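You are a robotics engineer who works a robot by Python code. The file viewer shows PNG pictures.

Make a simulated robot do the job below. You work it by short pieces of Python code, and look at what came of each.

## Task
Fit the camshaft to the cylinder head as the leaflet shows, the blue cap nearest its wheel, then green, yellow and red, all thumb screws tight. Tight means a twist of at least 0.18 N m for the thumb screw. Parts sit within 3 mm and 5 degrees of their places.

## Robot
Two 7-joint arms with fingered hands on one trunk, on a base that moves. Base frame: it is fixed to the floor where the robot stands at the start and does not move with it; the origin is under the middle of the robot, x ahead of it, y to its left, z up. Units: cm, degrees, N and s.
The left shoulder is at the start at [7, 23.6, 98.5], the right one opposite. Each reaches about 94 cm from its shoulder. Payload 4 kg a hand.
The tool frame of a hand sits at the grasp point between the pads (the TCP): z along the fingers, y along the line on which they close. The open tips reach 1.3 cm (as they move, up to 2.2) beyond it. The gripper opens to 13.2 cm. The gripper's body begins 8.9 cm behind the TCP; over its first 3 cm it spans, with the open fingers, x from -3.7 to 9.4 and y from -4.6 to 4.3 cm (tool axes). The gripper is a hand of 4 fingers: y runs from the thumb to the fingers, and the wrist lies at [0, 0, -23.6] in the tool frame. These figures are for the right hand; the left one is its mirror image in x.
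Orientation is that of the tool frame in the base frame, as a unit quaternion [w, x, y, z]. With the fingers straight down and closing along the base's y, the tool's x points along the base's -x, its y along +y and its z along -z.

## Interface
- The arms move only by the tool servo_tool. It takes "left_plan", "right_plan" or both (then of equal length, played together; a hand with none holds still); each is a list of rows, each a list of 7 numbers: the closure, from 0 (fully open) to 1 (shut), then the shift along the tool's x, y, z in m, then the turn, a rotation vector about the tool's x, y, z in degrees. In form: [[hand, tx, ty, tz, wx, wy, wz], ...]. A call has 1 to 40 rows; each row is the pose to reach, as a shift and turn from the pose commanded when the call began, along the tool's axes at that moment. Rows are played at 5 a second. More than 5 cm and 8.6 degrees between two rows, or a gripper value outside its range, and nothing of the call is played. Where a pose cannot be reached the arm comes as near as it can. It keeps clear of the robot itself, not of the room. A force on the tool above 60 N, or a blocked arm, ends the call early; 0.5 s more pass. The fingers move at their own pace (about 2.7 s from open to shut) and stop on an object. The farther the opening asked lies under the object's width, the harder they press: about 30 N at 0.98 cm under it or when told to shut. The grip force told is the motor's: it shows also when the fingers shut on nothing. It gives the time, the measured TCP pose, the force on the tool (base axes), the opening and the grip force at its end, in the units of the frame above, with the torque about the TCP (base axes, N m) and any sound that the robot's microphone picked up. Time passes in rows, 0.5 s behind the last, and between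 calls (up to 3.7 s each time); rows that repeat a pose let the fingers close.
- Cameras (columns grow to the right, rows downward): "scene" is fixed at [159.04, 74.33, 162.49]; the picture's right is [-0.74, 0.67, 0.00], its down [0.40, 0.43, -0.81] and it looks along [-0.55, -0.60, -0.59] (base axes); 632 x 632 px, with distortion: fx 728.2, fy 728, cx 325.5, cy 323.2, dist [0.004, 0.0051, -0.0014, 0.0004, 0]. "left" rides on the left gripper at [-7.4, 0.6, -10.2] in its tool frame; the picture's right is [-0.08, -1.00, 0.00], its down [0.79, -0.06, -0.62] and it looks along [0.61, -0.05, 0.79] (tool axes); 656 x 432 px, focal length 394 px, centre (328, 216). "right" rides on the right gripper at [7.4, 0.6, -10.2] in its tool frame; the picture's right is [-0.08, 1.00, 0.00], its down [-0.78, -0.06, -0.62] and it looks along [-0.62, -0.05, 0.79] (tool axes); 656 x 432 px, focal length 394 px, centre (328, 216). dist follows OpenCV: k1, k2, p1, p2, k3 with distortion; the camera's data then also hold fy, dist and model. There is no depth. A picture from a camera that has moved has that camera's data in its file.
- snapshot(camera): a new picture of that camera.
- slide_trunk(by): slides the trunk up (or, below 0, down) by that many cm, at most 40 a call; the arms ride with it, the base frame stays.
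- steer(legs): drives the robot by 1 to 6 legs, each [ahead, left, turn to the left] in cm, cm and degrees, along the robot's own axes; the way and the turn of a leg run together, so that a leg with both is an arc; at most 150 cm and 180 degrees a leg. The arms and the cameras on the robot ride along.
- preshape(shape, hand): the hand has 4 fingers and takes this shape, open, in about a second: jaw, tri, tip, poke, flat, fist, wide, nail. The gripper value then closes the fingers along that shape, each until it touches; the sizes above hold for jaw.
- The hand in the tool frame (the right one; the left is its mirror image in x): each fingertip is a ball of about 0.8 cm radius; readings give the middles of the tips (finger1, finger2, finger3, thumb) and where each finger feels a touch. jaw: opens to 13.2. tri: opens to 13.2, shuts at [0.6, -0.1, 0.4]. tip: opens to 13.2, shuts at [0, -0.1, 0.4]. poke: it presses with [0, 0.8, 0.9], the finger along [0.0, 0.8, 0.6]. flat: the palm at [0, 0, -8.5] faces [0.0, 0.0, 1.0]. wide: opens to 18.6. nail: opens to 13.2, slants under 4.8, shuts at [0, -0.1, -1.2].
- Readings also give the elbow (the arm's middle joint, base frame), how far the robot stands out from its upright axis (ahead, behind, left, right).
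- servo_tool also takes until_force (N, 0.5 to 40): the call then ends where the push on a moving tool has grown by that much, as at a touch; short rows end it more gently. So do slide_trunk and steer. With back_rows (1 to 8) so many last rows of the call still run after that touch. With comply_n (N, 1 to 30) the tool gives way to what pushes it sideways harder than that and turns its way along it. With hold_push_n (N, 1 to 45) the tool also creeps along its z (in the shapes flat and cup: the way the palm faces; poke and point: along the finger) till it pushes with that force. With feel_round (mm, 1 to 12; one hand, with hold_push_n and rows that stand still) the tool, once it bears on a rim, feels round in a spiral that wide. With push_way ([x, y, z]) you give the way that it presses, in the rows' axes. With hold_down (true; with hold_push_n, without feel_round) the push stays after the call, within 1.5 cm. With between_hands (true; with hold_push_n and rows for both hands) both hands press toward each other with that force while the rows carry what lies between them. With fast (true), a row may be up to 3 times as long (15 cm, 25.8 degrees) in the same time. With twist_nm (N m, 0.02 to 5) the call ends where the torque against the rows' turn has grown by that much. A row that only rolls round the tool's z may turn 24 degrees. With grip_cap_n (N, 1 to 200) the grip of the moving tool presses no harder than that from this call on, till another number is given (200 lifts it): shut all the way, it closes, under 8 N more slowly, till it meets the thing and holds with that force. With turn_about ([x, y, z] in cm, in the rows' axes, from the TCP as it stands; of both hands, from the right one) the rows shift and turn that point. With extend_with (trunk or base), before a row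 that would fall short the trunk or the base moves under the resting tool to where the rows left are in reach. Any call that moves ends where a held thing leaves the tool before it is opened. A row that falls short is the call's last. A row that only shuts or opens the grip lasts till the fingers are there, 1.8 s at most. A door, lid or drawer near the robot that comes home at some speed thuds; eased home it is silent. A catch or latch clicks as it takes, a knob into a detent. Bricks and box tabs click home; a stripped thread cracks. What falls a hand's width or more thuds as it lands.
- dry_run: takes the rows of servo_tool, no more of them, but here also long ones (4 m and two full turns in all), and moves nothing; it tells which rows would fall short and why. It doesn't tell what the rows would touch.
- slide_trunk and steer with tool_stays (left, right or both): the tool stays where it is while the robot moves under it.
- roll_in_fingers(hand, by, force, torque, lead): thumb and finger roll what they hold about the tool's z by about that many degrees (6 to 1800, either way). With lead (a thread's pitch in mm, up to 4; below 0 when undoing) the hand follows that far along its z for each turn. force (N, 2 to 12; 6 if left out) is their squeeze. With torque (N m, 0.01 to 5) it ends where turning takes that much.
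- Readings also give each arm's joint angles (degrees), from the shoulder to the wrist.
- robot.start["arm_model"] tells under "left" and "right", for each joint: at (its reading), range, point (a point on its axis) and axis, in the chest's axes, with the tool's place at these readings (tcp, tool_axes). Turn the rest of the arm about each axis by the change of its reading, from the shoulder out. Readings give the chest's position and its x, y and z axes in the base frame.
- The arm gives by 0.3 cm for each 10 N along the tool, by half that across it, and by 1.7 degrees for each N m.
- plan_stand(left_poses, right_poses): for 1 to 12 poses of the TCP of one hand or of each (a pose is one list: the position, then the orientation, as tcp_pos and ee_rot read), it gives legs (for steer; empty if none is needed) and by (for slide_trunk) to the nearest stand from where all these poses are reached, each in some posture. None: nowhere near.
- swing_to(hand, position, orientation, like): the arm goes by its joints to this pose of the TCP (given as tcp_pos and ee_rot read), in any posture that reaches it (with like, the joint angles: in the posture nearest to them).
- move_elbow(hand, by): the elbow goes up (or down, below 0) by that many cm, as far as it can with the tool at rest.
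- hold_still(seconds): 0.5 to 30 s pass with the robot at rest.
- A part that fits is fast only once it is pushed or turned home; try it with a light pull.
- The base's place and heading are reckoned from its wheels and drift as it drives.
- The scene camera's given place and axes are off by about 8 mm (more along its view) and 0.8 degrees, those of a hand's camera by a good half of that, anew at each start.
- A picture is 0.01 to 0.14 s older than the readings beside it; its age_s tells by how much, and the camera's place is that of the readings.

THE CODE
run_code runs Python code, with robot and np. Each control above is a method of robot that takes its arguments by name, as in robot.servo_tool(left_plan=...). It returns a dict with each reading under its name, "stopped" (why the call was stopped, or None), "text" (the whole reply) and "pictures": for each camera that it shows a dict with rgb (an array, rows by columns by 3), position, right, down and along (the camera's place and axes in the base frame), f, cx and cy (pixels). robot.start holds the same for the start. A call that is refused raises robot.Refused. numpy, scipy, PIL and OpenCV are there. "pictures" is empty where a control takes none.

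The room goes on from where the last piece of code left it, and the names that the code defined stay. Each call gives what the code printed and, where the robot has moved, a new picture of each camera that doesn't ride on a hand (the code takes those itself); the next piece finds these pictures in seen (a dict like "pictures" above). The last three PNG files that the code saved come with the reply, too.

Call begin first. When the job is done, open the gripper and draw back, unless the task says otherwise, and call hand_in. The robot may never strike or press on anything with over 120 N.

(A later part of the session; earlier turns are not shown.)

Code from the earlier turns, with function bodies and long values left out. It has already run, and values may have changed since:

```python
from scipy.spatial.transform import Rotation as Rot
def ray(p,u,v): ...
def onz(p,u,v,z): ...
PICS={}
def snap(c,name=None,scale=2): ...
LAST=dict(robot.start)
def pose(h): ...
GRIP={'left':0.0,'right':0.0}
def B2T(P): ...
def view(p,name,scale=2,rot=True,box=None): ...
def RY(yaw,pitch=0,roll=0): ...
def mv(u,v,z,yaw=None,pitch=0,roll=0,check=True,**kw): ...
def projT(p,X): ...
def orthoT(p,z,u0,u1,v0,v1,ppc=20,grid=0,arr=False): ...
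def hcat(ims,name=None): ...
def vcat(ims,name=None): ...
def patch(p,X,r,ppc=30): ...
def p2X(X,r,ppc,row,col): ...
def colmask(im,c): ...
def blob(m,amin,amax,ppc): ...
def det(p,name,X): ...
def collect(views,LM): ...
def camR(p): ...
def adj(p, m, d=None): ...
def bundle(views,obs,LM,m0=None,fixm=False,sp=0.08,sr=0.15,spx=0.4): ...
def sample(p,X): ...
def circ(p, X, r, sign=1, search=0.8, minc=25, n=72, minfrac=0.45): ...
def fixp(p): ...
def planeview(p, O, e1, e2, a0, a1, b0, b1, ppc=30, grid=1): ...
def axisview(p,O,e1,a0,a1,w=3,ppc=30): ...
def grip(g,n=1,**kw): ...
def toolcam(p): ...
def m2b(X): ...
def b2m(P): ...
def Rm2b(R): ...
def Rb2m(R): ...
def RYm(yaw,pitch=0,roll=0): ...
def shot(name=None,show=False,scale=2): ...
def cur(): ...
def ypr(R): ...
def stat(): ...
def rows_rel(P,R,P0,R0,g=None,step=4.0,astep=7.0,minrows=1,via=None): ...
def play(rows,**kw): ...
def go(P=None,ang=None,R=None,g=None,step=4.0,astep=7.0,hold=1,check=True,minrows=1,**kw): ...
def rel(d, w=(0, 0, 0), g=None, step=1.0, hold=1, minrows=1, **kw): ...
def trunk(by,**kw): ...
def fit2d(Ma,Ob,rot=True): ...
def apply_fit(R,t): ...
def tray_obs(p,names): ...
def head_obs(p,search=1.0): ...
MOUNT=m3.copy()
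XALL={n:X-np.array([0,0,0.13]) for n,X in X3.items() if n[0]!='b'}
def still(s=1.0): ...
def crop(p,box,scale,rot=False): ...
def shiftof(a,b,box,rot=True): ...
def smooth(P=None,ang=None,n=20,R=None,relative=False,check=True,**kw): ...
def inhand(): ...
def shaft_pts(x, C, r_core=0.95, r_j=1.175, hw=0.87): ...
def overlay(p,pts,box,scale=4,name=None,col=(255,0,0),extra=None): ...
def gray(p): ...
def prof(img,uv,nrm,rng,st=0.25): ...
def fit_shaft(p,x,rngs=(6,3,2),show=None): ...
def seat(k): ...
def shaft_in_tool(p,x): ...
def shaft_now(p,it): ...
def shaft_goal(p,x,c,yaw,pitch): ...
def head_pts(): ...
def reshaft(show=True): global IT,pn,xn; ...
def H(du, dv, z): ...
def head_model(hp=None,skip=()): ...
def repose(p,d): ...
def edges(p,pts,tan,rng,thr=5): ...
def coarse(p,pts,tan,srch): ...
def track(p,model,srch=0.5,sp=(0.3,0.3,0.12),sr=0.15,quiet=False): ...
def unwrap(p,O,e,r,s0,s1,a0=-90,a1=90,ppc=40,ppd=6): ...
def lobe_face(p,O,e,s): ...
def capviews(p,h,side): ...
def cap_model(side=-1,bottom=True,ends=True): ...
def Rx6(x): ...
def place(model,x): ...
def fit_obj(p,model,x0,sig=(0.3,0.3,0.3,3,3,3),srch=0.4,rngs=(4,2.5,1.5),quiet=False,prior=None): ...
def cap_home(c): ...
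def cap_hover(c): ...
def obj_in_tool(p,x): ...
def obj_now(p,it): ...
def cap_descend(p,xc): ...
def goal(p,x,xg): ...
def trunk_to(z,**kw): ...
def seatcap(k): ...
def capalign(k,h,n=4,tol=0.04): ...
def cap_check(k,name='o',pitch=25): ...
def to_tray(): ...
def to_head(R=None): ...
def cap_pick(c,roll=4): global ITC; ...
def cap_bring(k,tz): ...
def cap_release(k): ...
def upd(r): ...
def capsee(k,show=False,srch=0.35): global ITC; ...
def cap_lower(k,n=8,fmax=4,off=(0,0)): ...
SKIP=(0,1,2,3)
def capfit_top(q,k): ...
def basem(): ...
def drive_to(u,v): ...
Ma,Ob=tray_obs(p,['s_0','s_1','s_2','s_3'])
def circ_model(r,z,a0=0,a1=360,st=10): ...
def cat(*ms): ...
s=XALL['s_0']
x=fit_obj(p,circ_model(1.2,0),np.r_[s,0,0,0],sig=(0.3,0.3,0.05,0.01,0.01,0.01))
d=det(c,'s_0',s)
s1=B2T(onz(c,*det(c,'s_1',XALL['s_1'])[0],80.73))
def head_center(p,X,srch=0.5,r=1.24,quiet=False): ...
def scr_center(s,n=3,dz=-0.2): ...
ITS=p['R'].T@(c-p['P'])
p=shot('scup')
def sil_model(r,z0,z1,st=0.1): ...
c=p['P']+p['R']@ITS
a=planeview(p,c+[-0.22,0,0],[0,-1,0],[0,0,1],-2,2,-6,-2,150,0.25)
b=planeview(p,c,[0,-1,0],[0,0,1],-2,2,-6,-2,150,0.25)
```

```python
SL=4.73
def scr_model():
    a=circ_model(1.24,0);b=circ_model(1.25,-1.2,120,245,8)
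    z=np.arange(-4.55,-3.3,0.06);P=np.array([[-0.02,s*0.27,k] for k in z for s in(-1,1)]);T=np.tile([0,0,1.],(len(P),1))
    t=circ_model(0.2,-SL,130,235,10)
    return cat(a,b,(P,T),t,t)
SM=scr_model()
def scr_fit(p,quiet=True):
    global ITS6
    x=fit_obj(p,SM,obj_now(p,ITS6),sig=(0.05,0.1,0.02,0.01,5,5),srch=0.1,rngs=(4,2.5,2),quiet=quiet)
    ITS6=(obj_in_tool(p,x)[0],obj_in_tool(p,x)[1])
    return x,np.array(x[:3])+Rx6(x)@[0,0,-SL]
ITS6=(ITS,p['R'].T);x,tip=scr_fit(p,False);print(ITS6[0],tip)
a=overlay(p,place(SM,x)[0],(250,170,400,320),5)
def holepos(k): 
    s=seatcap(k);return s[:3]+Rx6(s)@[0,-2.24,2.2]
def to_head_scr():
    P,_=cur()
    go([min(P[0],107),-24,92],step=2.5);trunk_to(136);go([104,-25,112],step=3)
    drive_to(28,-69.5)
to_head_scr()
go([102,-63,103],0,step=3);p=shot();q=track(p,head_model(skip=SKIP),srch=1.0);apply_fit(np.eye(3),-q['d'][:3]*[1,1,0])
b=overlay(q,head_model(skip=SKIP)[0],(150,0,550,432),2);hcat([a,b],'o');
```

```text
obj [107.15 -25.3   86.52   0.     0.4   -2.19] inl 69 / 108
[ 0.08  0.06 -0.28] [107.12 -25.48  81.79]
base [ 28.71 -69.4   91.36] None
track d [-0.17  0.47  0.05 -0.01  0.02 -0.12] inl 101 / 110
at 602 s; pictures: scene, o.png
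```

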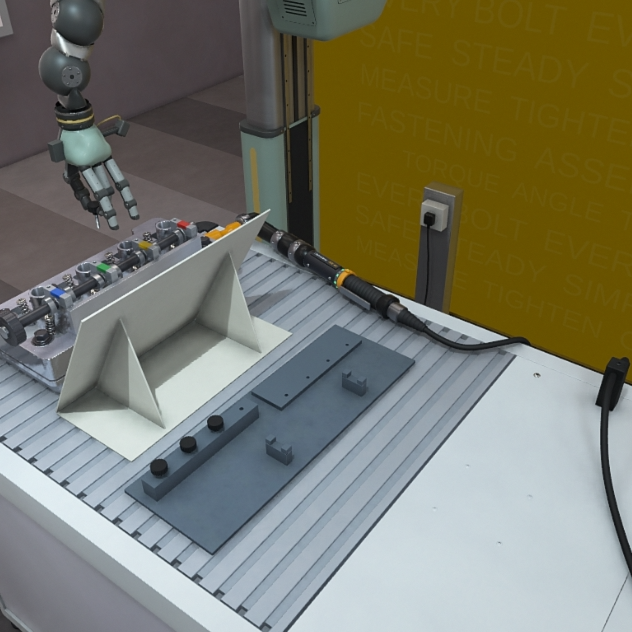

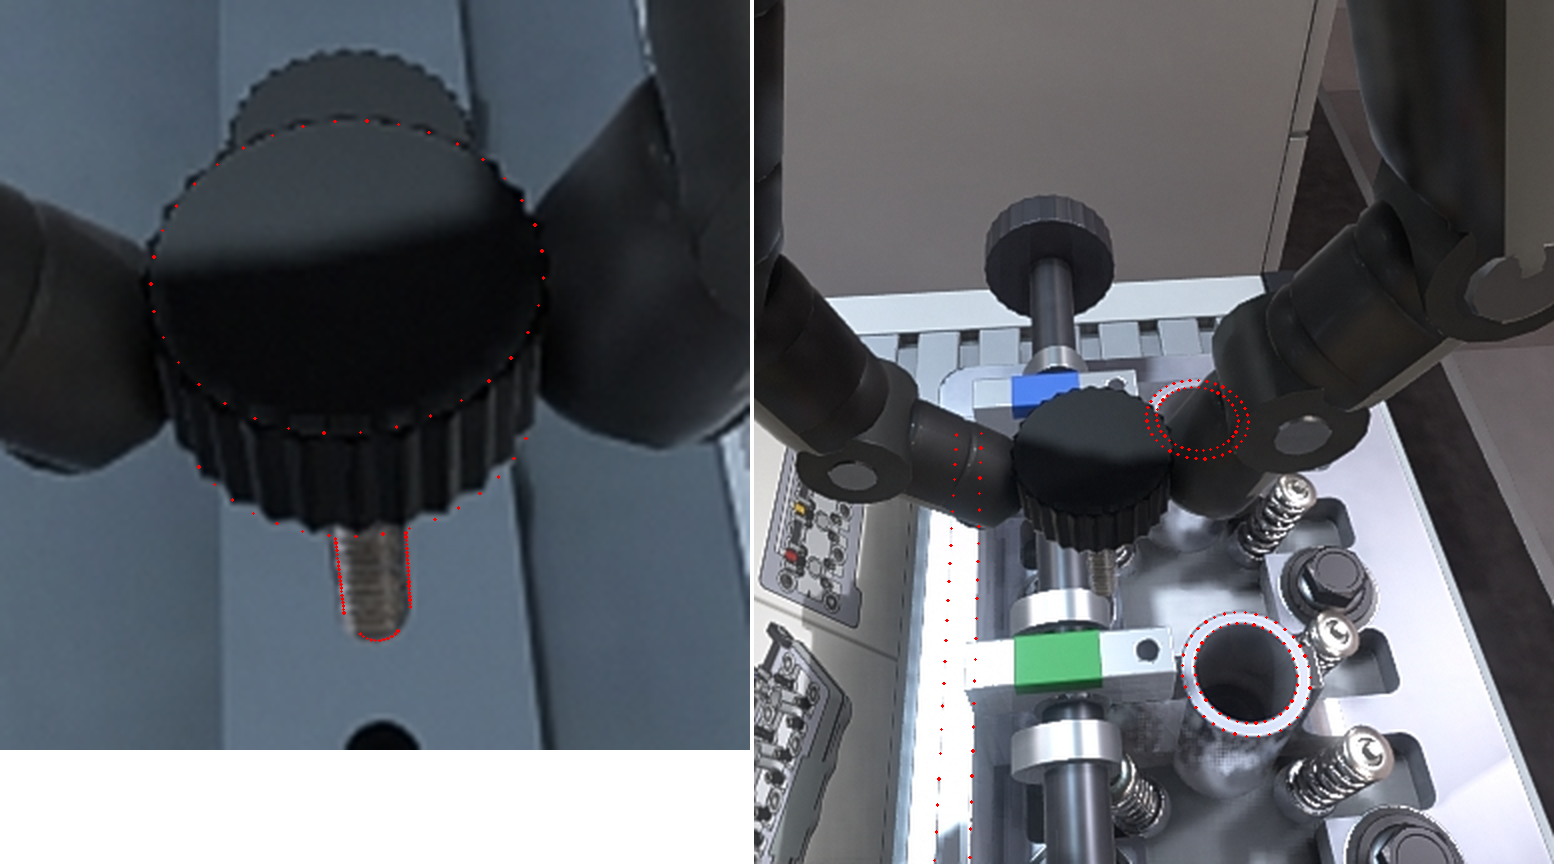

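```python
_P,_T=cap_model(bottom=False);_m=_P[:,2]>2.19;CTOP=(_P[_m],_T[_m])
def full_model():
    a=head_model(skip=(0,1,2,3));ms=[(a[0],a[1])]+[place(CTOP,seatcap(k)) for k in range(4)]
    P,T=cat(*ms);return P,T,None
FM=full_model()
def scrsee(k,show=False,srch=0.35):
    p=shot();q=track(p,FM,srch=srch,quiet=True)
    x,tip=scr_fit(q);e=tip-holepos(k)
    print('tip-hole',e,'tilt',x[4:],'intool',ITS6[0],'trk',q['d'][:3])
    if show:overlay(q,place(SM,x)[0],(220,170,430,360),5,show,extra=FM[0])
    return q,x,e
def scralign(k,h,n=4,tol=0.035,upright=True):
    for i in range(n):
        q,x,e=scrsee(k)
        if i and np.abs(e[:2]).max()<tol and abs(e[2]-h)<0.12:break
        if i==n-1:break
        if upright and i==0:
            xg=np.r_[holepos(k)+[0,0,h+SL],x[3],0,0];P,R=goal(q,x,xg)
            rel(P-q['P'],w=Rot.from_matrix(R@q['R'].T).as_rotvec(degrees=True),step=1.0,hold=2,until_force=3)
        else: rel((np.array([0,0,h])-e)*(0.8 if i else 1),step=0.5,hold=2,until_force=3)
    return q,x,e
trunk_to(132)
scrsee(2,srch=0.6);scralign(2,1.5,n=2);q,x,e=scralign(2,0.4,n=5,upright=False);scrsee(2,'o');
```

```text
tip-hole [-1.46  1.41  3.2 ] tilt [ 0.89 -2.63] intool [ 0.09  0.08 -0.35] trk [ 0.1   0.02 -0.02]
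tip-hole [-1.46  1.41  3.21] tilt [ 0.9  -2.62] intool [ 0.09  0.08 -0.36] trk [ 0.1   0.02 -0.01]
tip-hole [-0.02 -0.05  1.52] tilt [ 0.25 -0.55] intool [ 0.07  0.15 -0.32] trk [ 0.07 -0.06  0.09]
tip-hole [-0.02 -0.04  1.51] tilt [ 0.27 -0.47] intool [ 0.07  0.14 -0.31] trk [ 0.07 -0.06  0.09]
tip-hole [-0.01  0.01  0.32] tilt [ 0.58 -1.13] intool [ 0.08  0.16 -0.32] trk [ 0.1  -0.02  0.04]
tip-hole [-0.    0.    0.33] tilt [ 0.54 -1.11] intool [ 0.08  0.16 -0.32] trk [ 0.1  -0.02  0.04]
at 606 s; pictures: scene, o.png
```

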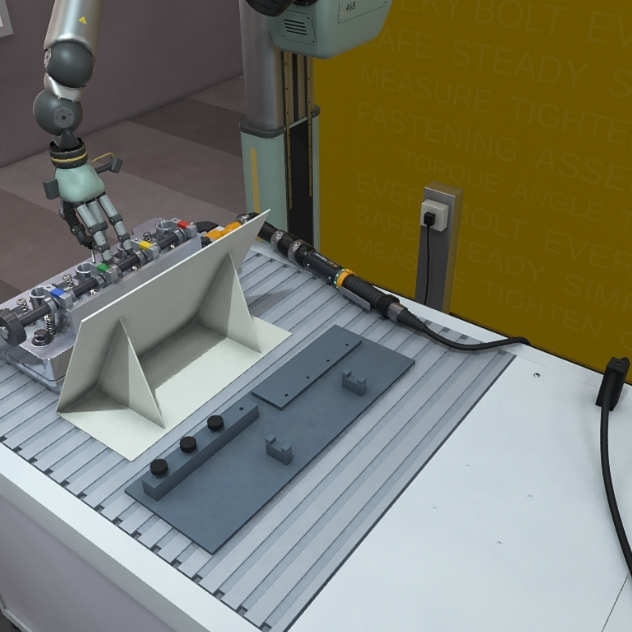

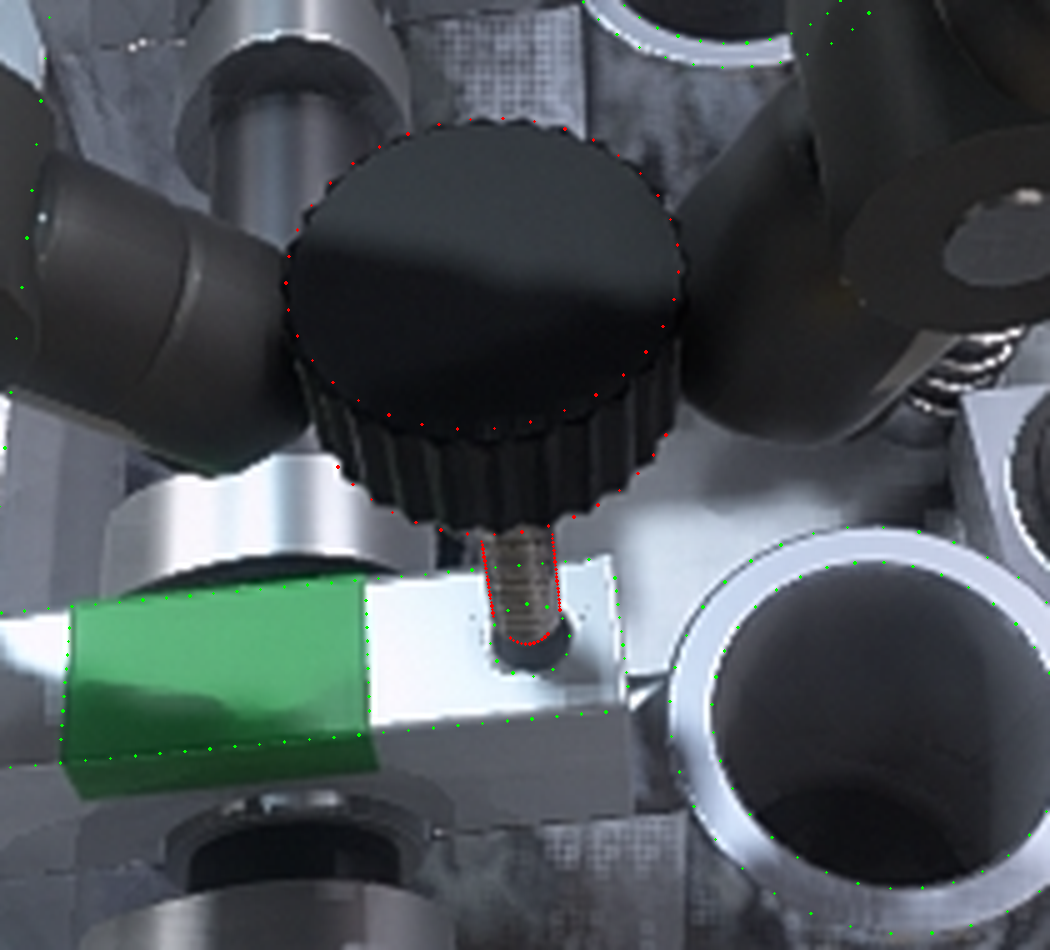

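```python
def scr_lower(k,n=16,fmax=2.0,st=0.25):
    ims=[]
    for i in range(n):
        rel([0,0,-st],hold=2)
        F=Rb2m(np.array(LAST['right_wrist_force']))
        if 'right_mean force' in LAST:F=Rb2m(np.array(LAST['right_mean force']))
        p=shot();q=track(p,FM,srch=0.3,quiet=True);top=q['P']+q['R']@ITS6[0];tip=top+q['R']@ITS6[1]@[0,0,-SL]
        print(i,'tip',tip-holepos(k),'F',F)
        if i in(1,3):ims.append(crop(p,(250,180,400,340),3,True))
        if F[2]>fmax or (tip-holepos(k))[2]<-2.6:break
    ims.append(crop(p,(250,180,400,340),3,True));hcat(ims,'o');return q
q=scr_lower(2)
```

```text
0 tip [-0.02  0.03  0.11] F [ 0.14 -0.2  -0.17]
1 tip [ 0.06 -0.02 -0.22] F [ 0.34 -0.07 -0.33]
2 tip [ 0.02  0.02 -0.44] F [-0.2  -0.28  0.05]
3 tip [ 0.02  0.06 -0.66] F [ 0.46 -0.06 -0.22]
4 tip [-0.04  0.01 -0.89] F [ 0.11 -0.54 -0.14]
5 tip [ 0.05 -0.03 -1.21] F [-0.43 -0.2  -0.26]
6 tip [ 0.03 -0.01 -1.37] F [-0.01  0.25  0.12]
7 tip [-0.02 -0.02 -1.6 ] F [ 0.17 -0.12 -0.32]
8 tip [ 0.    0.03 -1.92] F [-0.32  0.03 -0.48]
9 tip [ 0.   -0.01 -2.2 ] F [-0.14 -0.18 -0.74]
10 tip [ 0.02 -0.04 -2.48] F [ 0.9  -0.83 -0.83]
11 tip [ 0.05 -0.04 -2.55] F [ 0.59 -1.15  4.51]
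at 615 s; pictures: scene, o.png
```

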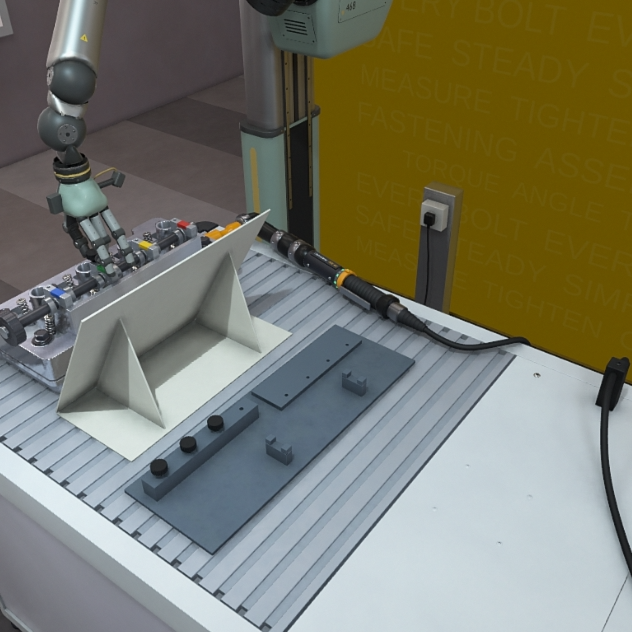

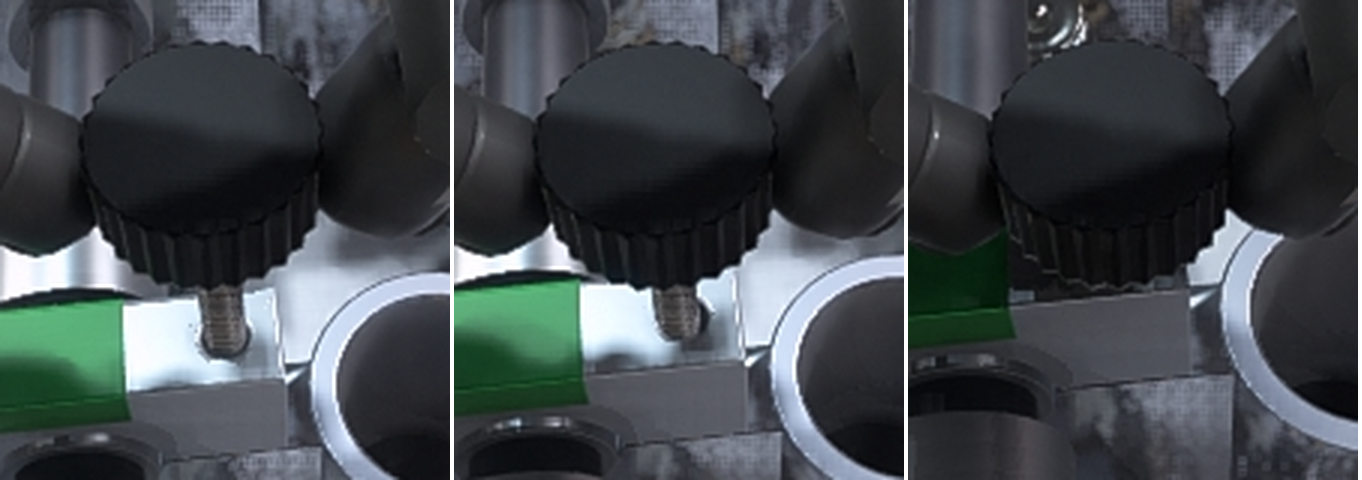

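```python
def roll(by,**kw):
    r=upd(robot.roll_in_fingers(hand='right',by=by,**kw))
    print([l for l in r['text'].split('\n') if not l.startswith(('left_','chest','stands','robot x','trunk','right_elbow','right_joint','right_tcp','right_ee','right joints'))]);return r
r=roll(360,lead=0.8,torque=0.1)
def scr_height(k,show='o'):
    p=shot();q=track(p,FM,srch=0.35,quiet=True);h=holepos(k)
    x=fit_obj(q,cat(circ_model(1.24,0),circ_model(1.25,-1.2,120,245,8)),np.r_[h+[0,0,2.1],0,0,0],sig=(0.003,0.1,0.5,0.01,0.01,0.01),srch=0,rngs=(7,4,2),quiet=True)
    o,d=ray(q,*projT(q,x[:3]));o=B2T(o);d=B2T(d);c=o+d*(h[0]-o[0])/d[0]
    print('head top over cap',c-h,'TCP-hole',q['P']-h,'ypr',ypr(q['R']))
    if show:overlay(q,place(cat(circ_model(1.24,0),circ_model(1.25,-1.2,120,245,8)),x)[0],(220,150,440,340),4,show,extra=FM[0])
    return q,c
scr_height(2);
```

```text
['time: 643.0', 'right_wrist_force: [0.3, 0.2, 0.2]', 'right_mean force: [-0.17, -0.42, -0.16]', 'right_moment: [-0.03, 0.01, 0.02]', 'right_gripper_width: 3.01', 'right_grasp_force: 0.2', 'right_shape: tip', 'right_fingertips: [[2.33, 10.09, -1.17], [0.01, 2.45, 0.59], [-2.26, 10.15, -1.14], [-0.02, -2.56, 0.35]]', 'fingers rolled: 360.0', 'strokes: 4']
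head top over cap [0.   0.   2.19] TCP-hole [ 0.06 -0.13  1.72] ypr [-0.33 -0.99  2.89]
at 643 s; pictures: scene, o.png
```

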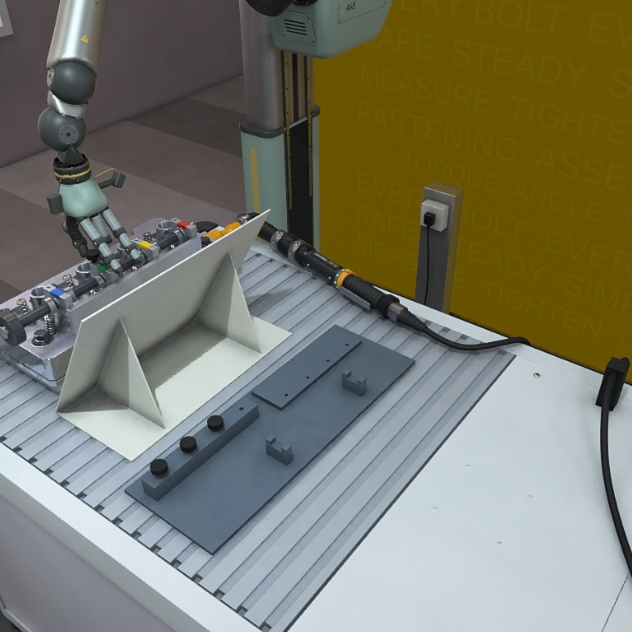

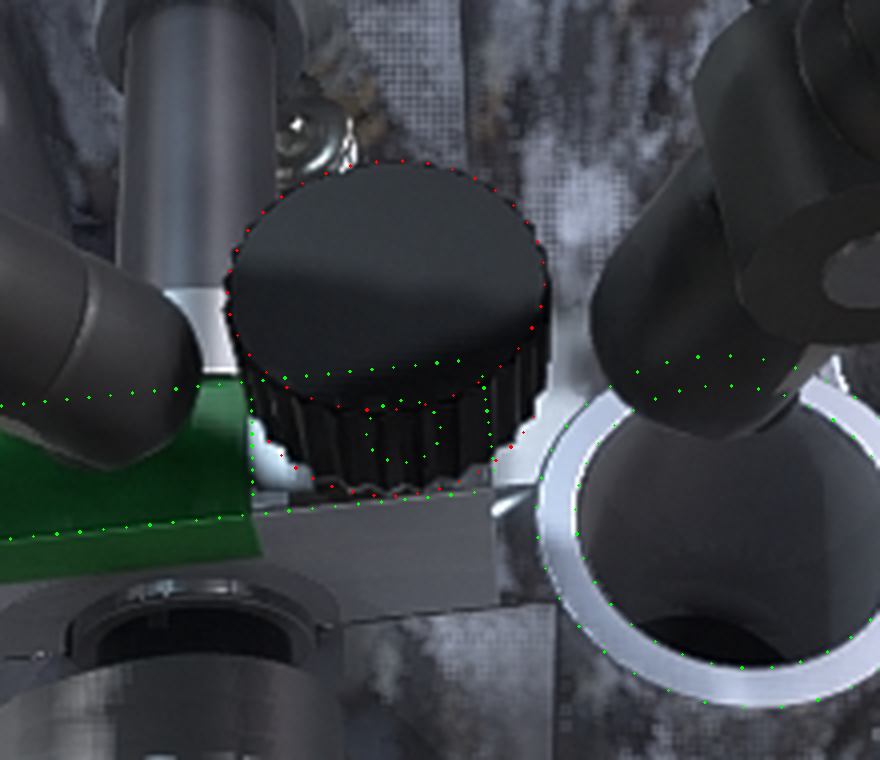

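```python
def scr_square(k,top=None,n=3,dz=-0.25):
    for i in range(n):
        q,c=scr_height(k,show=None)
        h=holepos(k);t=np.array([h[0],c[1]+0.08,(c[2] if top is None else h[2]+top)+dz]);e=t-q['P'];w=Rot.from_matrix(RYm(0)@q['R'].T).as_rotvec(degrees=True)
        if (np.abs(e).max()<0.07 and np.abs(w).max()<0.8) or i==n-1:break
        rel(e,w=w,step=0.6,hold=2,until_force=3)
    return q,c
grip(0.72,2)
scr_square(2)
r=roll(1080,lead=0.8,torque=0.1);scr_height(2);
```

```text
head top over cap [ 0.   -0.01  2.18] TCP-hole [ 0.06 -0.13  1.72] ypr [-0.32 -0.99  2.91]
head top over cap [0.   0.02 2.24] TCP-hole [-0.04  0.03  2.02] ypr [ 0.16  0.03 -0.09]
head top over cap [ 0.   -0.02  2.17] TCP-hole [-0.01  0.14  1.88] ypr [-0.25 -0.02 -0.08]
['time: 707.2', 'right_wrist_force: [0.4, 0.2, -0.1]', 'right_mean force: [0.36, 0.34, -0.25]', 'right_moment: [0.0, 0.01, 0.01]', 'right_gripper_width: 2.94', 'right_grasp_force: 0.1', 'right_shape: tip', 'right_fingertips: [[2.27, 10.23, -1.19], [0.04, 2.42, 0.59], [-2.32, 10.23, -1.23], [0.02, -2.53, 0.37]]', 'fingers rolled: 1000.0', 'strokes: 7']
head top over cap [0.   0.03 1.97] TCP-hole [-0.09 -0.06  1.59] ypr [-101.08   -0.15   -0.27]
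at 707 s; pictures: scene, o.png
```

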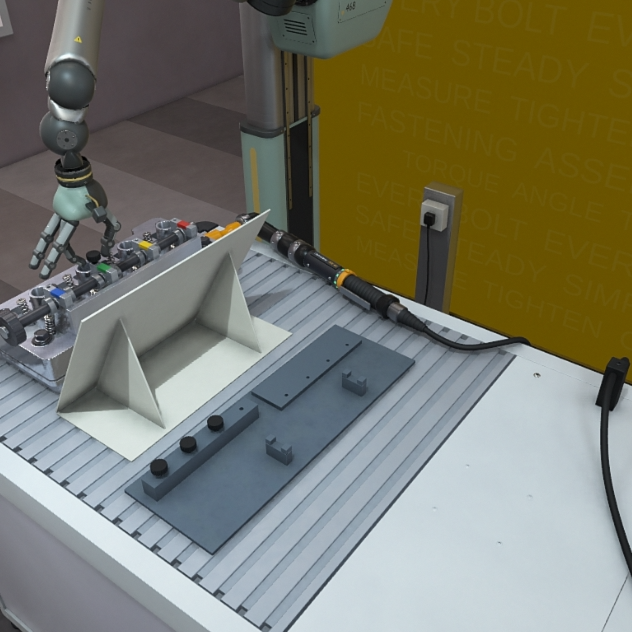

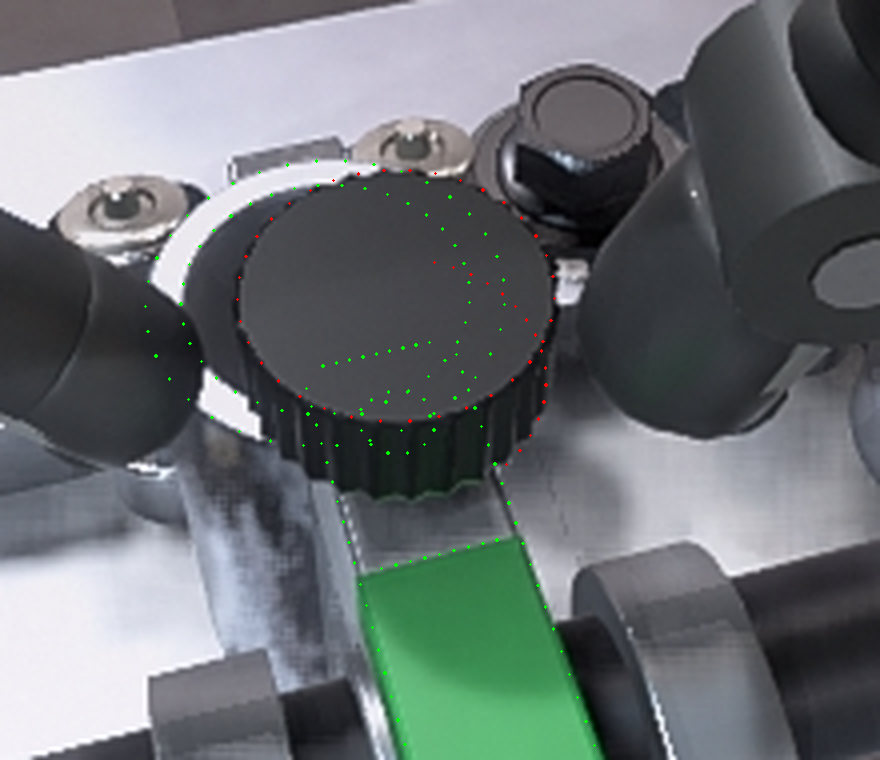

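```python
print(r['stopped']);print(r['text'])
```

```text
None
time: 707.2
left_tcp_pos: [9.84, -15.59, 135.87]
left_ee_rot: [0.0, 0.779, -0.628, 0.0]
left_wrist_force: [-0.7, 0.4, 0.3]
left_mean force: [0.06, 0.02, 0.02]
left_moment: [0.0, 0.02, 0.01]
left_gripper_width: 13.16
left_grasp_force: 0.0
left_shape: jaw
left_fingertips: [[-2.29, 7.38, 0.48], [0.08, 7.36, 0.5], [2.24, 7.38, 0.51], [0.04, -7.52, 0.32]]
left_joint angles: [157.0, 15.1, -143.1, 84.8, -78.3, 64.4, -135.8]
left_elbow: [6.4, -46.33, 162.32]
right_tcp_pos: [114.05, -42.43, 92.93]
right_ee_rot: [-0.001, 0.705, 0.709, -0.003]
right_wrist_force: [0.4, 0.2, -0.1]
right_mean force: [0.36, 0.34, -0.25]
right_moment: [0.0, 0.01, 0.01]
right_gripper_width: 2.94
right_grasp_force: 0.1
right_shape: tip
right_fingertips: [[2.27, 10.23, -1.19], [0.04, 2.42, 0.59], [-2.32, 10.23, -1.23], [0.02, -2.53, 0.37]]
right_joint angles: [59.1, 125.3, -105.2, 87.6, -49.4, 19.0, 158.9]
right_elbow: [95.62, -58.27, 140.67]
trunk travel left (down, up): [-80.2, 13.8]
robot x, y, heading: [41.55, -61.7, 102.6]
stands out: [61.9, 28.8, 38.4, 86.6]
chest position: [41.64, -61.45, 132.21]
chest axes: [[-0.2153, 0.9766, -0.0014], [-0.9766, -0.2153, 0.0018], [0.0015, 0.0018, 1.0]]
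fingers rolled: 1000.0
strokes: 7
at 707 s; pictures: none, as the robot has not moved
```

```python
def scr_pose(k,yaw,top=1.98,dz=-0.25,n=3):
    h=holepos(k)
    for i in range(n):
        p=shot();q=track(p,FM,srch=0.35,quiet=True);R=RYm(yaw)
        t=h+[0,0,top+dz]+R@[0,0.05,0];e=t-q['P'];w=Rot.from_matrix(R@q['R'].T).as_rotvec(degrees=True)
        if (np.abs(e).max()<0.06 and np.abs(w).max()<0.8) or i==n-1:break
        rel(e,w=w,step=0.6,hold=2)
    print('pose err',e,w);return q
def tq(s=0.5):
    ms=[];fs=[]
    for i in range(2):
        F,M=still(s);ms.append(M);fs.append(F)
    return np.mean(fs,0),np.mean(ms,0)
def turn(deg,n=1,hold=2,**kw):
    rows=[[GRIP['right'],0,0,0,0,0,deg*(i+1)/n] for i in range(n)]
    return play(rows+[rows[-1]]*hold,**kw)
GRIP['right']=0.72;grip(0.7,2)
rel([0,0,0.3]);turn(-130,n=10);q=scr_pose(2,30)
print('free',tq())
grip(0.78,1,grip_cap_n=30);grip(1.0,3);print(LAST['right_grasp_force'],LAST.get('right_touch'),tq())
tot=0;ims=[crop(shot(),(250,170,400,320),2,True)]
for i in range(12):
    turn(5,n=2);tot+=5;F,M=tq();print(tot,F,M)
    if M[2]>0.2:break
ims.append(crop(shot(),(250,170,400,320),2,True));hcat(ims,'o');
```

```text
pose err [ 0.01 -0.06  0.07] [0.32 0.23 0.04]
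free (array([-0.13, -0.15,  0.19]), array([-0.01,  0.02, -0.01]))
30.2 [None, [0.01, 1.23, 0.33], None, [0.06, -1.4, 0.24]] (array([ 1.5 , -2.46,  0.14]), array([0.03, 0.01, 0.02]))
5 [ 3.03 -1.93 -0.18] [0.02 0.03 0.04]
10 [ 3.39 -1.35 -0.03] [0.03 0.02 0.04]
15 [ 2.8  -1.75  0.05] [ 0.02 -0.01  0.04]
20 [ 2.9  -2.27 -0.02] [ 0.01 -0.01  0.05]
25 [ 3.01 -2.21 -0.33] [ 0.03 -0.02  0.02]
30 [ 3.03 -2.12 -0.19] [0.03 0.   0.01]
35 [ 3.24 -2.51  0.09] [ 0.04 -0.01  0.04]
40 [ 3.44 -1.81  0.2 ] [-0.   -0.01  0.01]
45 [ 4.79 -1.45  0.09] [ 0.   -0.    0.07]
50 [ 4.39 -1.34 -0.04] [ 0.02 -0.01  0.06]
55 [ 5.21 -0.8   0.24] [ 0.02 -0.    0.04]
60 [ 3.24 -1.71  0.36] [-0.02 -0.    0.04]
at 740 s; pictures: scene, o.png
```

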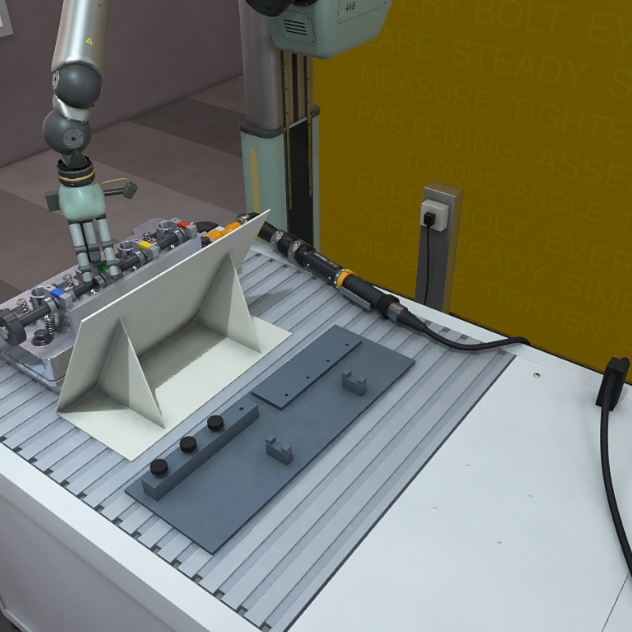

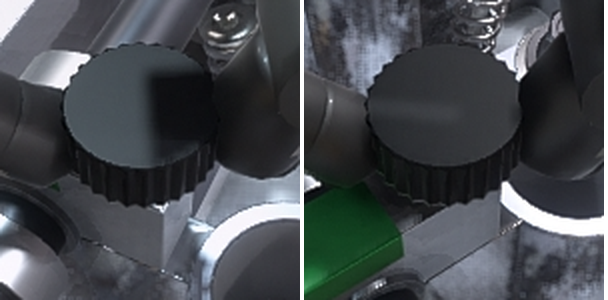

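```python
def yaw_now(): return ypr(Rb2m(pose('right')[1]))[0]
def regrip(k,yaw=55,top=1.98):
    grip(0.7,2);d=yaw_now()-yaw
    if abs(d)>3: turn(d,n=int(np.ceil(abs(d)/18)),hold=1)
    q=scr_pose(k,yaw,top=top)
    p=shot();q=track(p,FM,srch=0.3,quiet=True);h=holepos(k)
    x=fit_obj(q,circ_model(1.24,0),np.r_[h+[0,0,top],0,0,0],sig=(0.1,0.1,0.1,0.01,0.01,0.01),srch=0.2,quiet=True)
    o,dd=ray(q,*projT(q,x[:3]));o=B2T(o);dd=B2T(dd);t=((h-o)[:2]@dd[:2])/(dd[:2]@dd[:2]);ht=(o+t*dd-h)[2];print('head top',round(ht,3))
    grip(0.78,1,grip_cap_n=30);grip(1.0,3);return ht
def stroke(k,end=-55,tw=0.12,rate=5):
    d=yaw_now()-end;n=int(np.ceil(d/rate))
    r=turn(d,n=n,hold=1,twist_nm=tw);F,M=tq();print('yaw',round(yaw_now(),1),'F',F,'M',M);return r['stopped'],M[2]
for i in range(4):
    regrip(2);s,m=stroke(2)
    if s or m>0.1:break
```

```text
pose err [-0.01 -0.08 -0.03] [ 0.16  0.08 -0.17]
head top 1.967
STOP: stopped in row 12 (right hand): the torque grew by the amount asked; the commanded pose is now the measured one
yaw 0.5 F [-1.74 -0.58 -0.08] M [ 0.02 -0.    0.02]
at 754 s; pictures: scene
```

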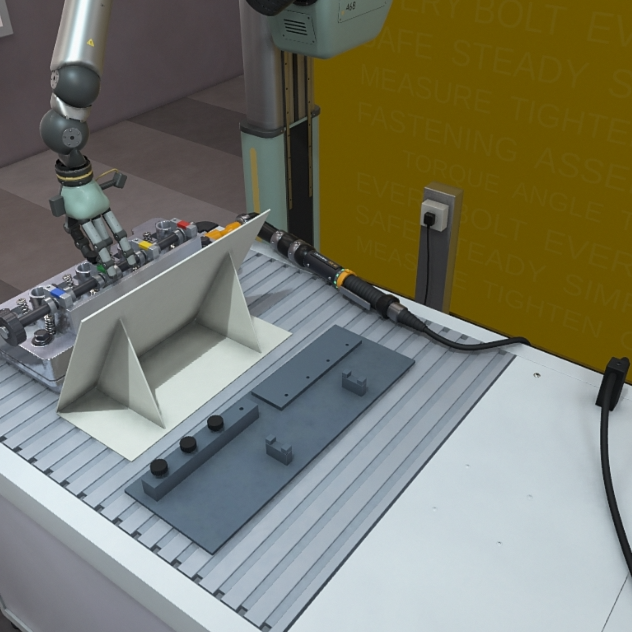

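```python
def tighten(target=0.26,st=3,maxn=16,end=-58):
    tot=0;log=[]
    for i in range(maxn):
        turn(st,n=2);tot+=st;F,M=tq();log.append(round(float(M[2]),3))
        snd=[l for l in LAST['text'].split('\n') if 'sound' in l or 'hear' in l]
        if snd:print(snd)
        if M[2]>=target or yaw_now()<end:break
    print('turned',tot,log,'F',F,'yaw',round(yaw_now(),1));return log[-1]
pa=shot();tighten(maxn=10);pb=shot();hcat([crop(pa,(250,170,400,320),4,True),crop(pb,(250,170,400,320),4,True)],'o');print(LAST.get('right_touch'))
```

```text
turned 30 [0.115, 0.145, 0.135, 0.155, 0.16, 0.14, 0.185, 0.195, 0.19, 0.2] F [0.35 3.09 0.02] yaw -29.1
[None, [-0.02, 1.3, 0.39], None, [0.06, -1.31, 0.34]]
at 773 s; pictures: scene, o.png
```

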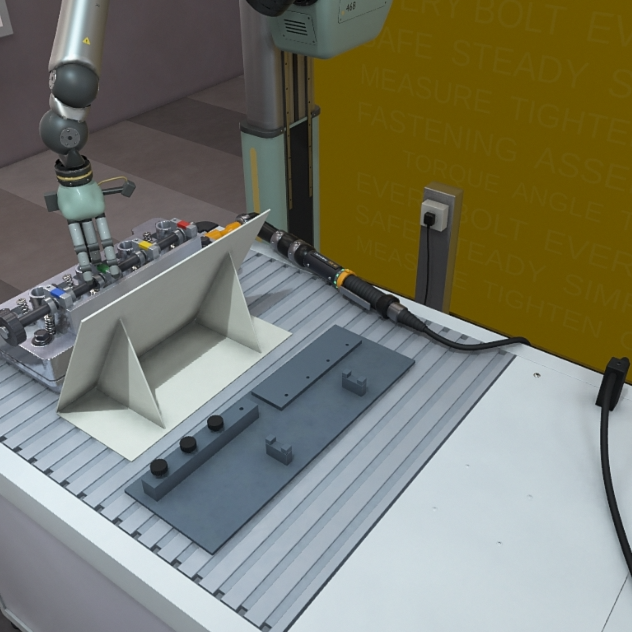

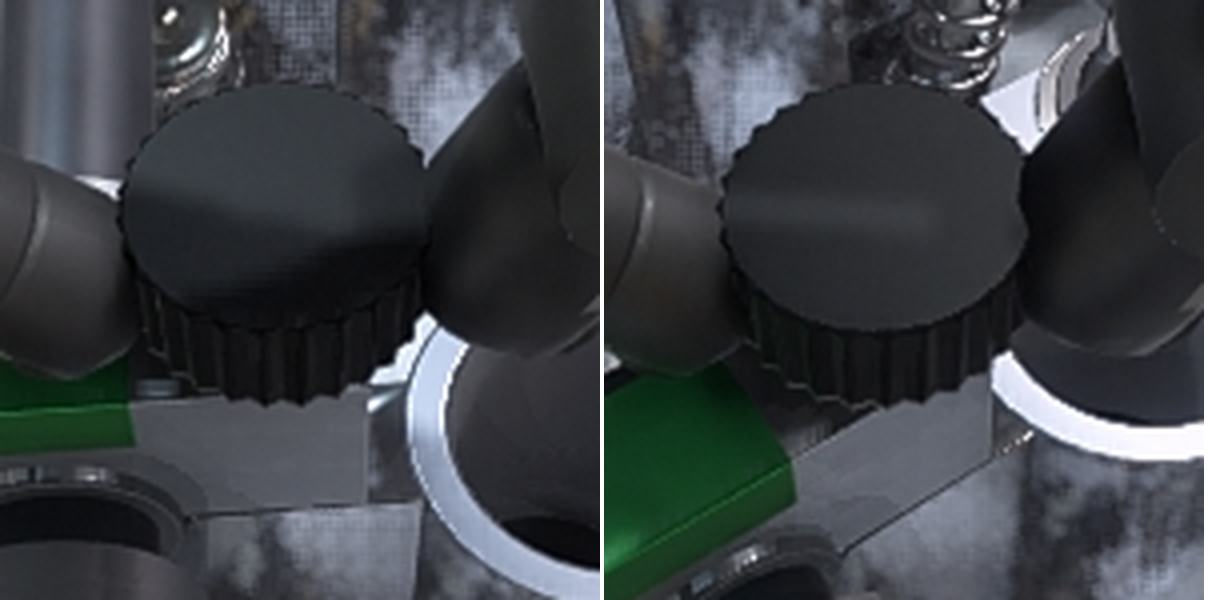

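```python
tighten(target=0.265,maxn=9);print(tq());pb=shot();hcat([crop(pa,(250,170,400,320),4,True),crop(pb,(250,170,400,320),4,True)],'o');print(LAST.get('right_touch'))
```

```text
turned 27 [0.185, 0.205, 0.23, 0.225, 0.235, 0.235, 0.215, 0.215, 0.3] F [4.54 1.68 0.24] yaw -55.6
(array([4.49, 1.64, 0.  ]), array([ 0.01, -0.05,  0.27]))
[None, [0.03, 1.32, 0.4], None, [-0.08, -1.35, 0.31]]
at 791 s; pictures: scene, o.png
```

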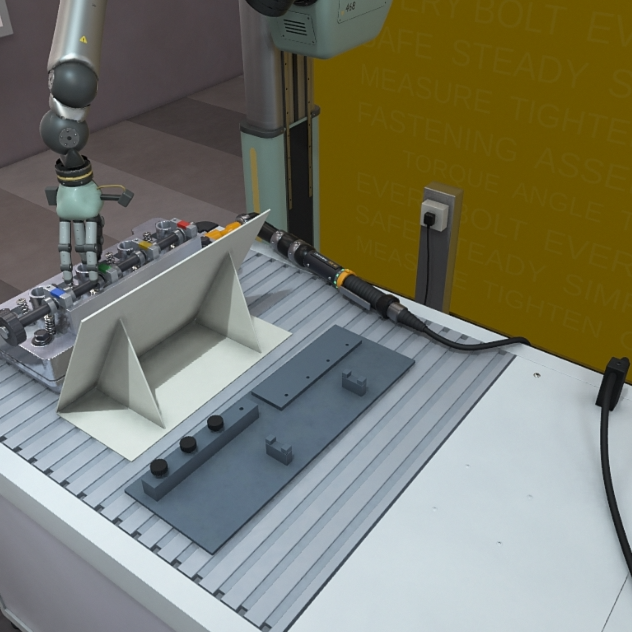

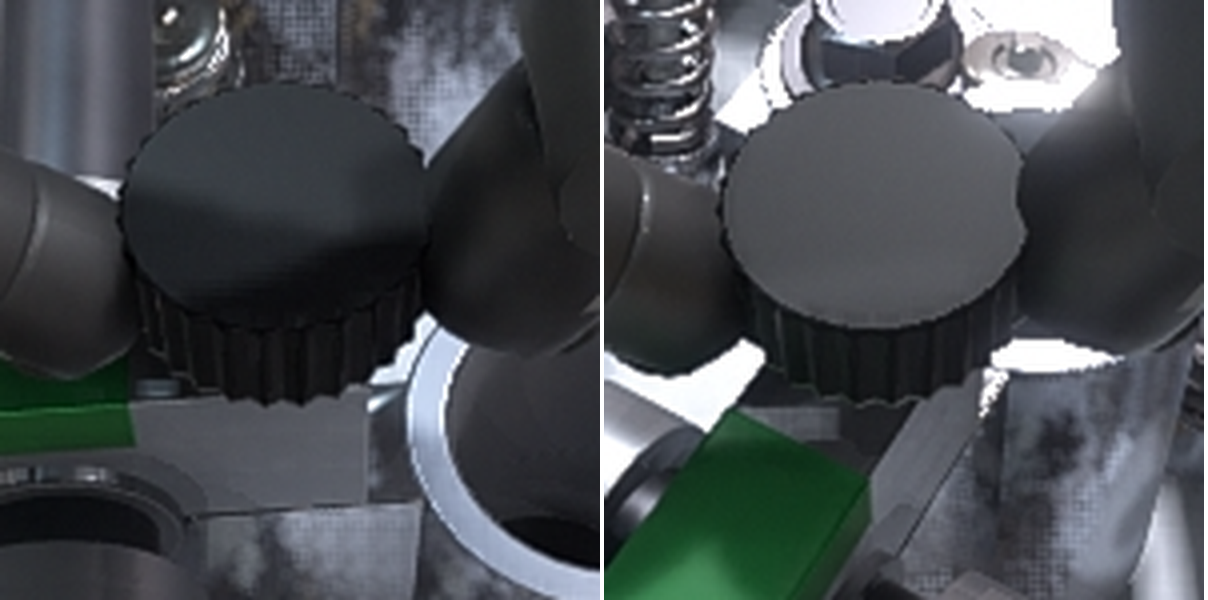

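```python
def scr_leave():
    turn(-1.5,n=1,hold=1);grip(0.68,3);rel([0,0,4],step=1)
def fetch_scr(i,pitch=0,tz=122,u0=28.3):
    global ITS6
    P,_=cur();go([P[0],-63,99],0,step=3);go([103,-63,103],0,step=3);trunk_to(136);go([103,-61,110],0,step=3)
    drive_to(u0,-33)
    go([104,-24,100],0,step=3);trunk_to(tz)
    s=XALL['s_%d'%i]
    go([min(s[0]-4,112),-25,89],(0,0));p=shot()
    Ma,Ob=tray_obs(p,['s_%d'%j for j in range(i,4)]);apply_fit(*fit2d(Ma,Ob,rot=False))
    go([s[0],s[1],84.5],(0,pitch,0),g=0.68,step=2);print(LAST['right_joint angles'])
    return s
def pick_scr(s):
    global ITS6
    p,c=scr_center(s,4);ITS=p['R'].T@(c-p['P']);print(ITS)
    a=overlay(p,place(circ_model(1.24,0),np.r_[c,0,0,0])[0],(200,130,460,330),3)
    grip(0.76,1,grip_cap_n=15);grip(1.0,3);print(LAST['right_gripper_width'],LAST.get('right_touch'),still(0.5))
    for k in range(3):
        rel([0,0,1.2],step=0.3);print(still(0.5))
    rel([0,0,2])
    p=shot('scup');ITS6=(ITS,RYm(*ypr(p['R'])).T@np.eye(3)) ;x,tip=scr_fit(p,False)
    hcat([a,overlay(p,place(SM,x)[0],(200,130,460,330),3)],'o')
scr_leave();s=fetch_scr(1);pick_scr(s)
```

```text
base [ 28.62 -32.57  91.36] None
fit: rot 0.00 shift at centre [0.07 0.06 0.  ] res [0.03 0.03 0.05]
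[29.1, 110.4, -97.9, 62.9, -29.3, 42.1, 67.7]
head [113.22 -25.64  80.7 ] z by size 80.94
to go [-0.16  0.17 -3.81]
head [113.24 -25.68  80.7 ] z by size 81.02
to go [-0.09  0.08 -0.11]
head [113.37 -25.69  80.7 ] z by size 81.16
to go [-0.02  0.02 -0.1 ]
head [113.21 -25.54  80.7 ] z by size 81.08
to go [-0.01  0.03  0.11]
[ 0.01 -0.07 -0.31]
2.17 [None, [0.01, 1.17, 0.47], None, [0.06, -1.37, 0.32]] (array([ 0.17, -0.97, -0.1 ]), array([-0.  , -0.01, -0.02]))
(array([ 0.15, -0.28, -0.42]), array([-0.01,  0.02,  0.01]))
(array([-0.26, -0.22, -0.34]), array([ 0.06, -0.  , -0.02]))
(array([ 0.22,  0.06, -0.06]), array([ 0.03, -0.01,  0.  ]))
obj [113.2  -25.25  86.46   0.     0.83  -2.68] inl 64 / 96
at 823 s; pictures: scene, o.png
```

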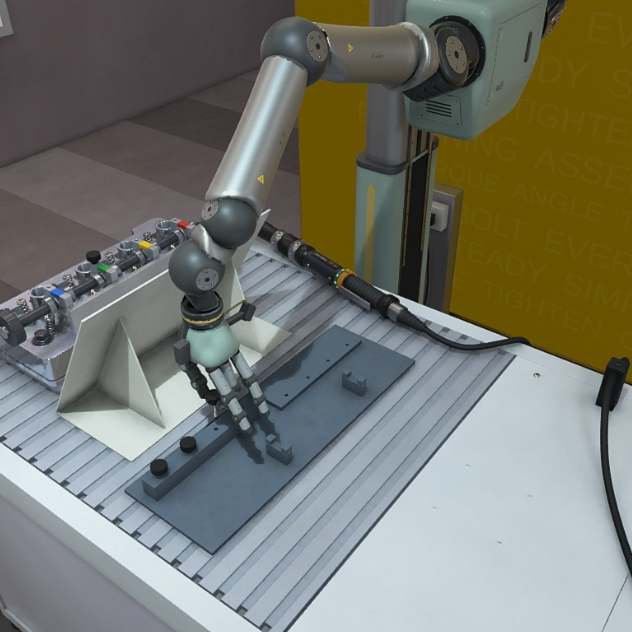

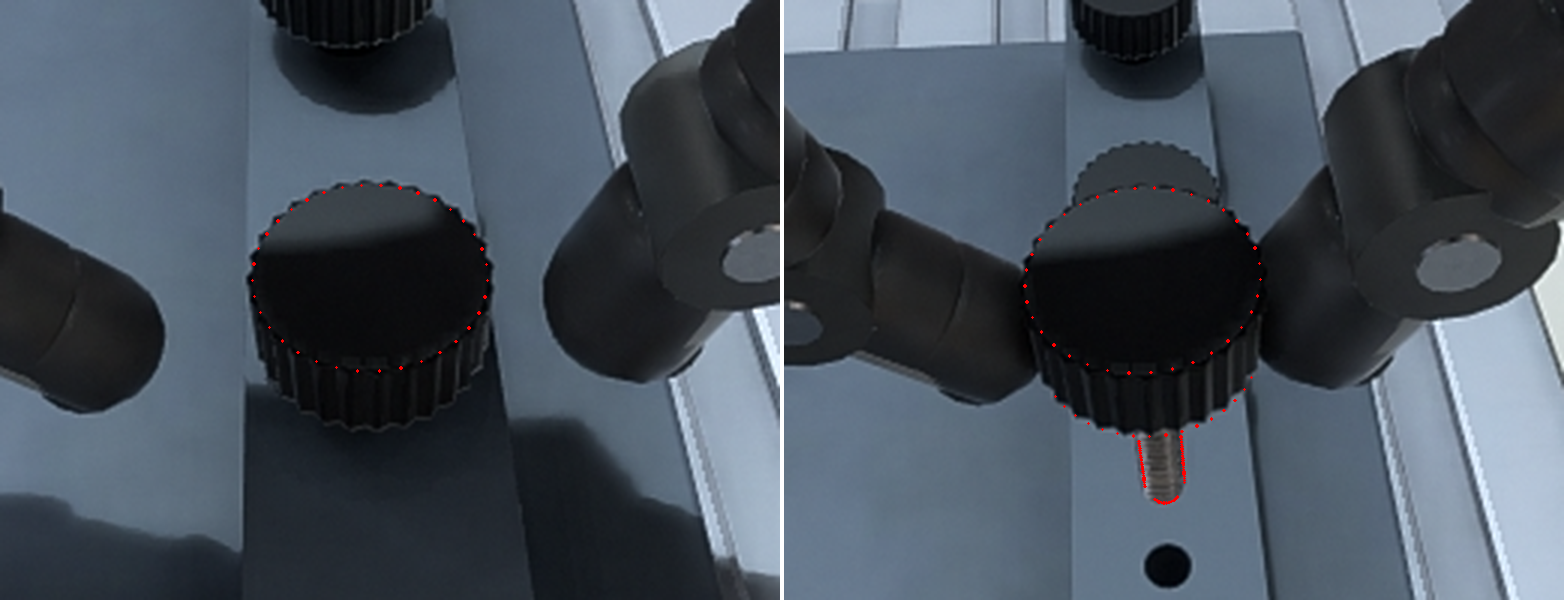

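```python
def bring_scr(k,tz=134):
    to_head_scr();h=holepos(k)
    go([min(max(h[0]-1,92),106),-63.5,103],step=3);trunk_to(tz);go([h[0]-1,-63.5,100.5],step=2)
    p=shot();q=track(p,FM,srch=1.0);apply_fit(np.eye(3),-q['d'][:3]*[1,1,0])
    scralign(k,1.5,n=2);q,x,e=scralign(k,0.4,n=5,upright=False);scrsee(k,'o');print(LAST['right_joint angles'])
bring_scr(1,136)
```

```text
base [ 28.02 -69.05  91.46] None
track d [-0.07  0.31  0.12 -0.47  0.04  0.06] inl 434 / 522
tip-hole [-1.12  0.88  4.64] tilt [-0.95 -1.78] intool [ 0.03  0.03 -0.34] trk [0.  0.  0.1]
tip-hole [0.11 0.   1.46] tilt [0.63 1.47] intool [ 0.05  0.04 -0.34] trk [-0.09  0.11 -0.03]
tip-hole [0.11 0.   1.47] tilt [0.56 1.47] intool [ 0.05  0.04 -0.35] trk [-0.09  0.11 -0.03]
tip-hole [-0.25 -0.15  0.51] tilt [ 2.01 -0.57] intool [ 0.08  0.05 -0.4 ] trk [0.05 0.05 0.06]
tip-hole [-0.02 -0.06  0.46] tilt [ 2.06 -0.54] intool [ 0.09  0.04 -0.42] trk [-0.02  0.04 -0.01]
tip-hole [-0.03 -0.02  0.48] tilt [ 2.02 -0.58] intool [ 0.1   0.04 -0.43] trk [-0.02  0.04 -0.02]
tip-hole [-0.03 -0.03  0.48] tilt [ 2.03 -0.67] intool [ 0.1   0.05 -0.44] trk [-0.02  0.04 -0.02]
[40.5, 131.2, -106.1, 110.0, -26.8, 14.1, 73.0]
at 838 s; pictures: scene, o.png
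```

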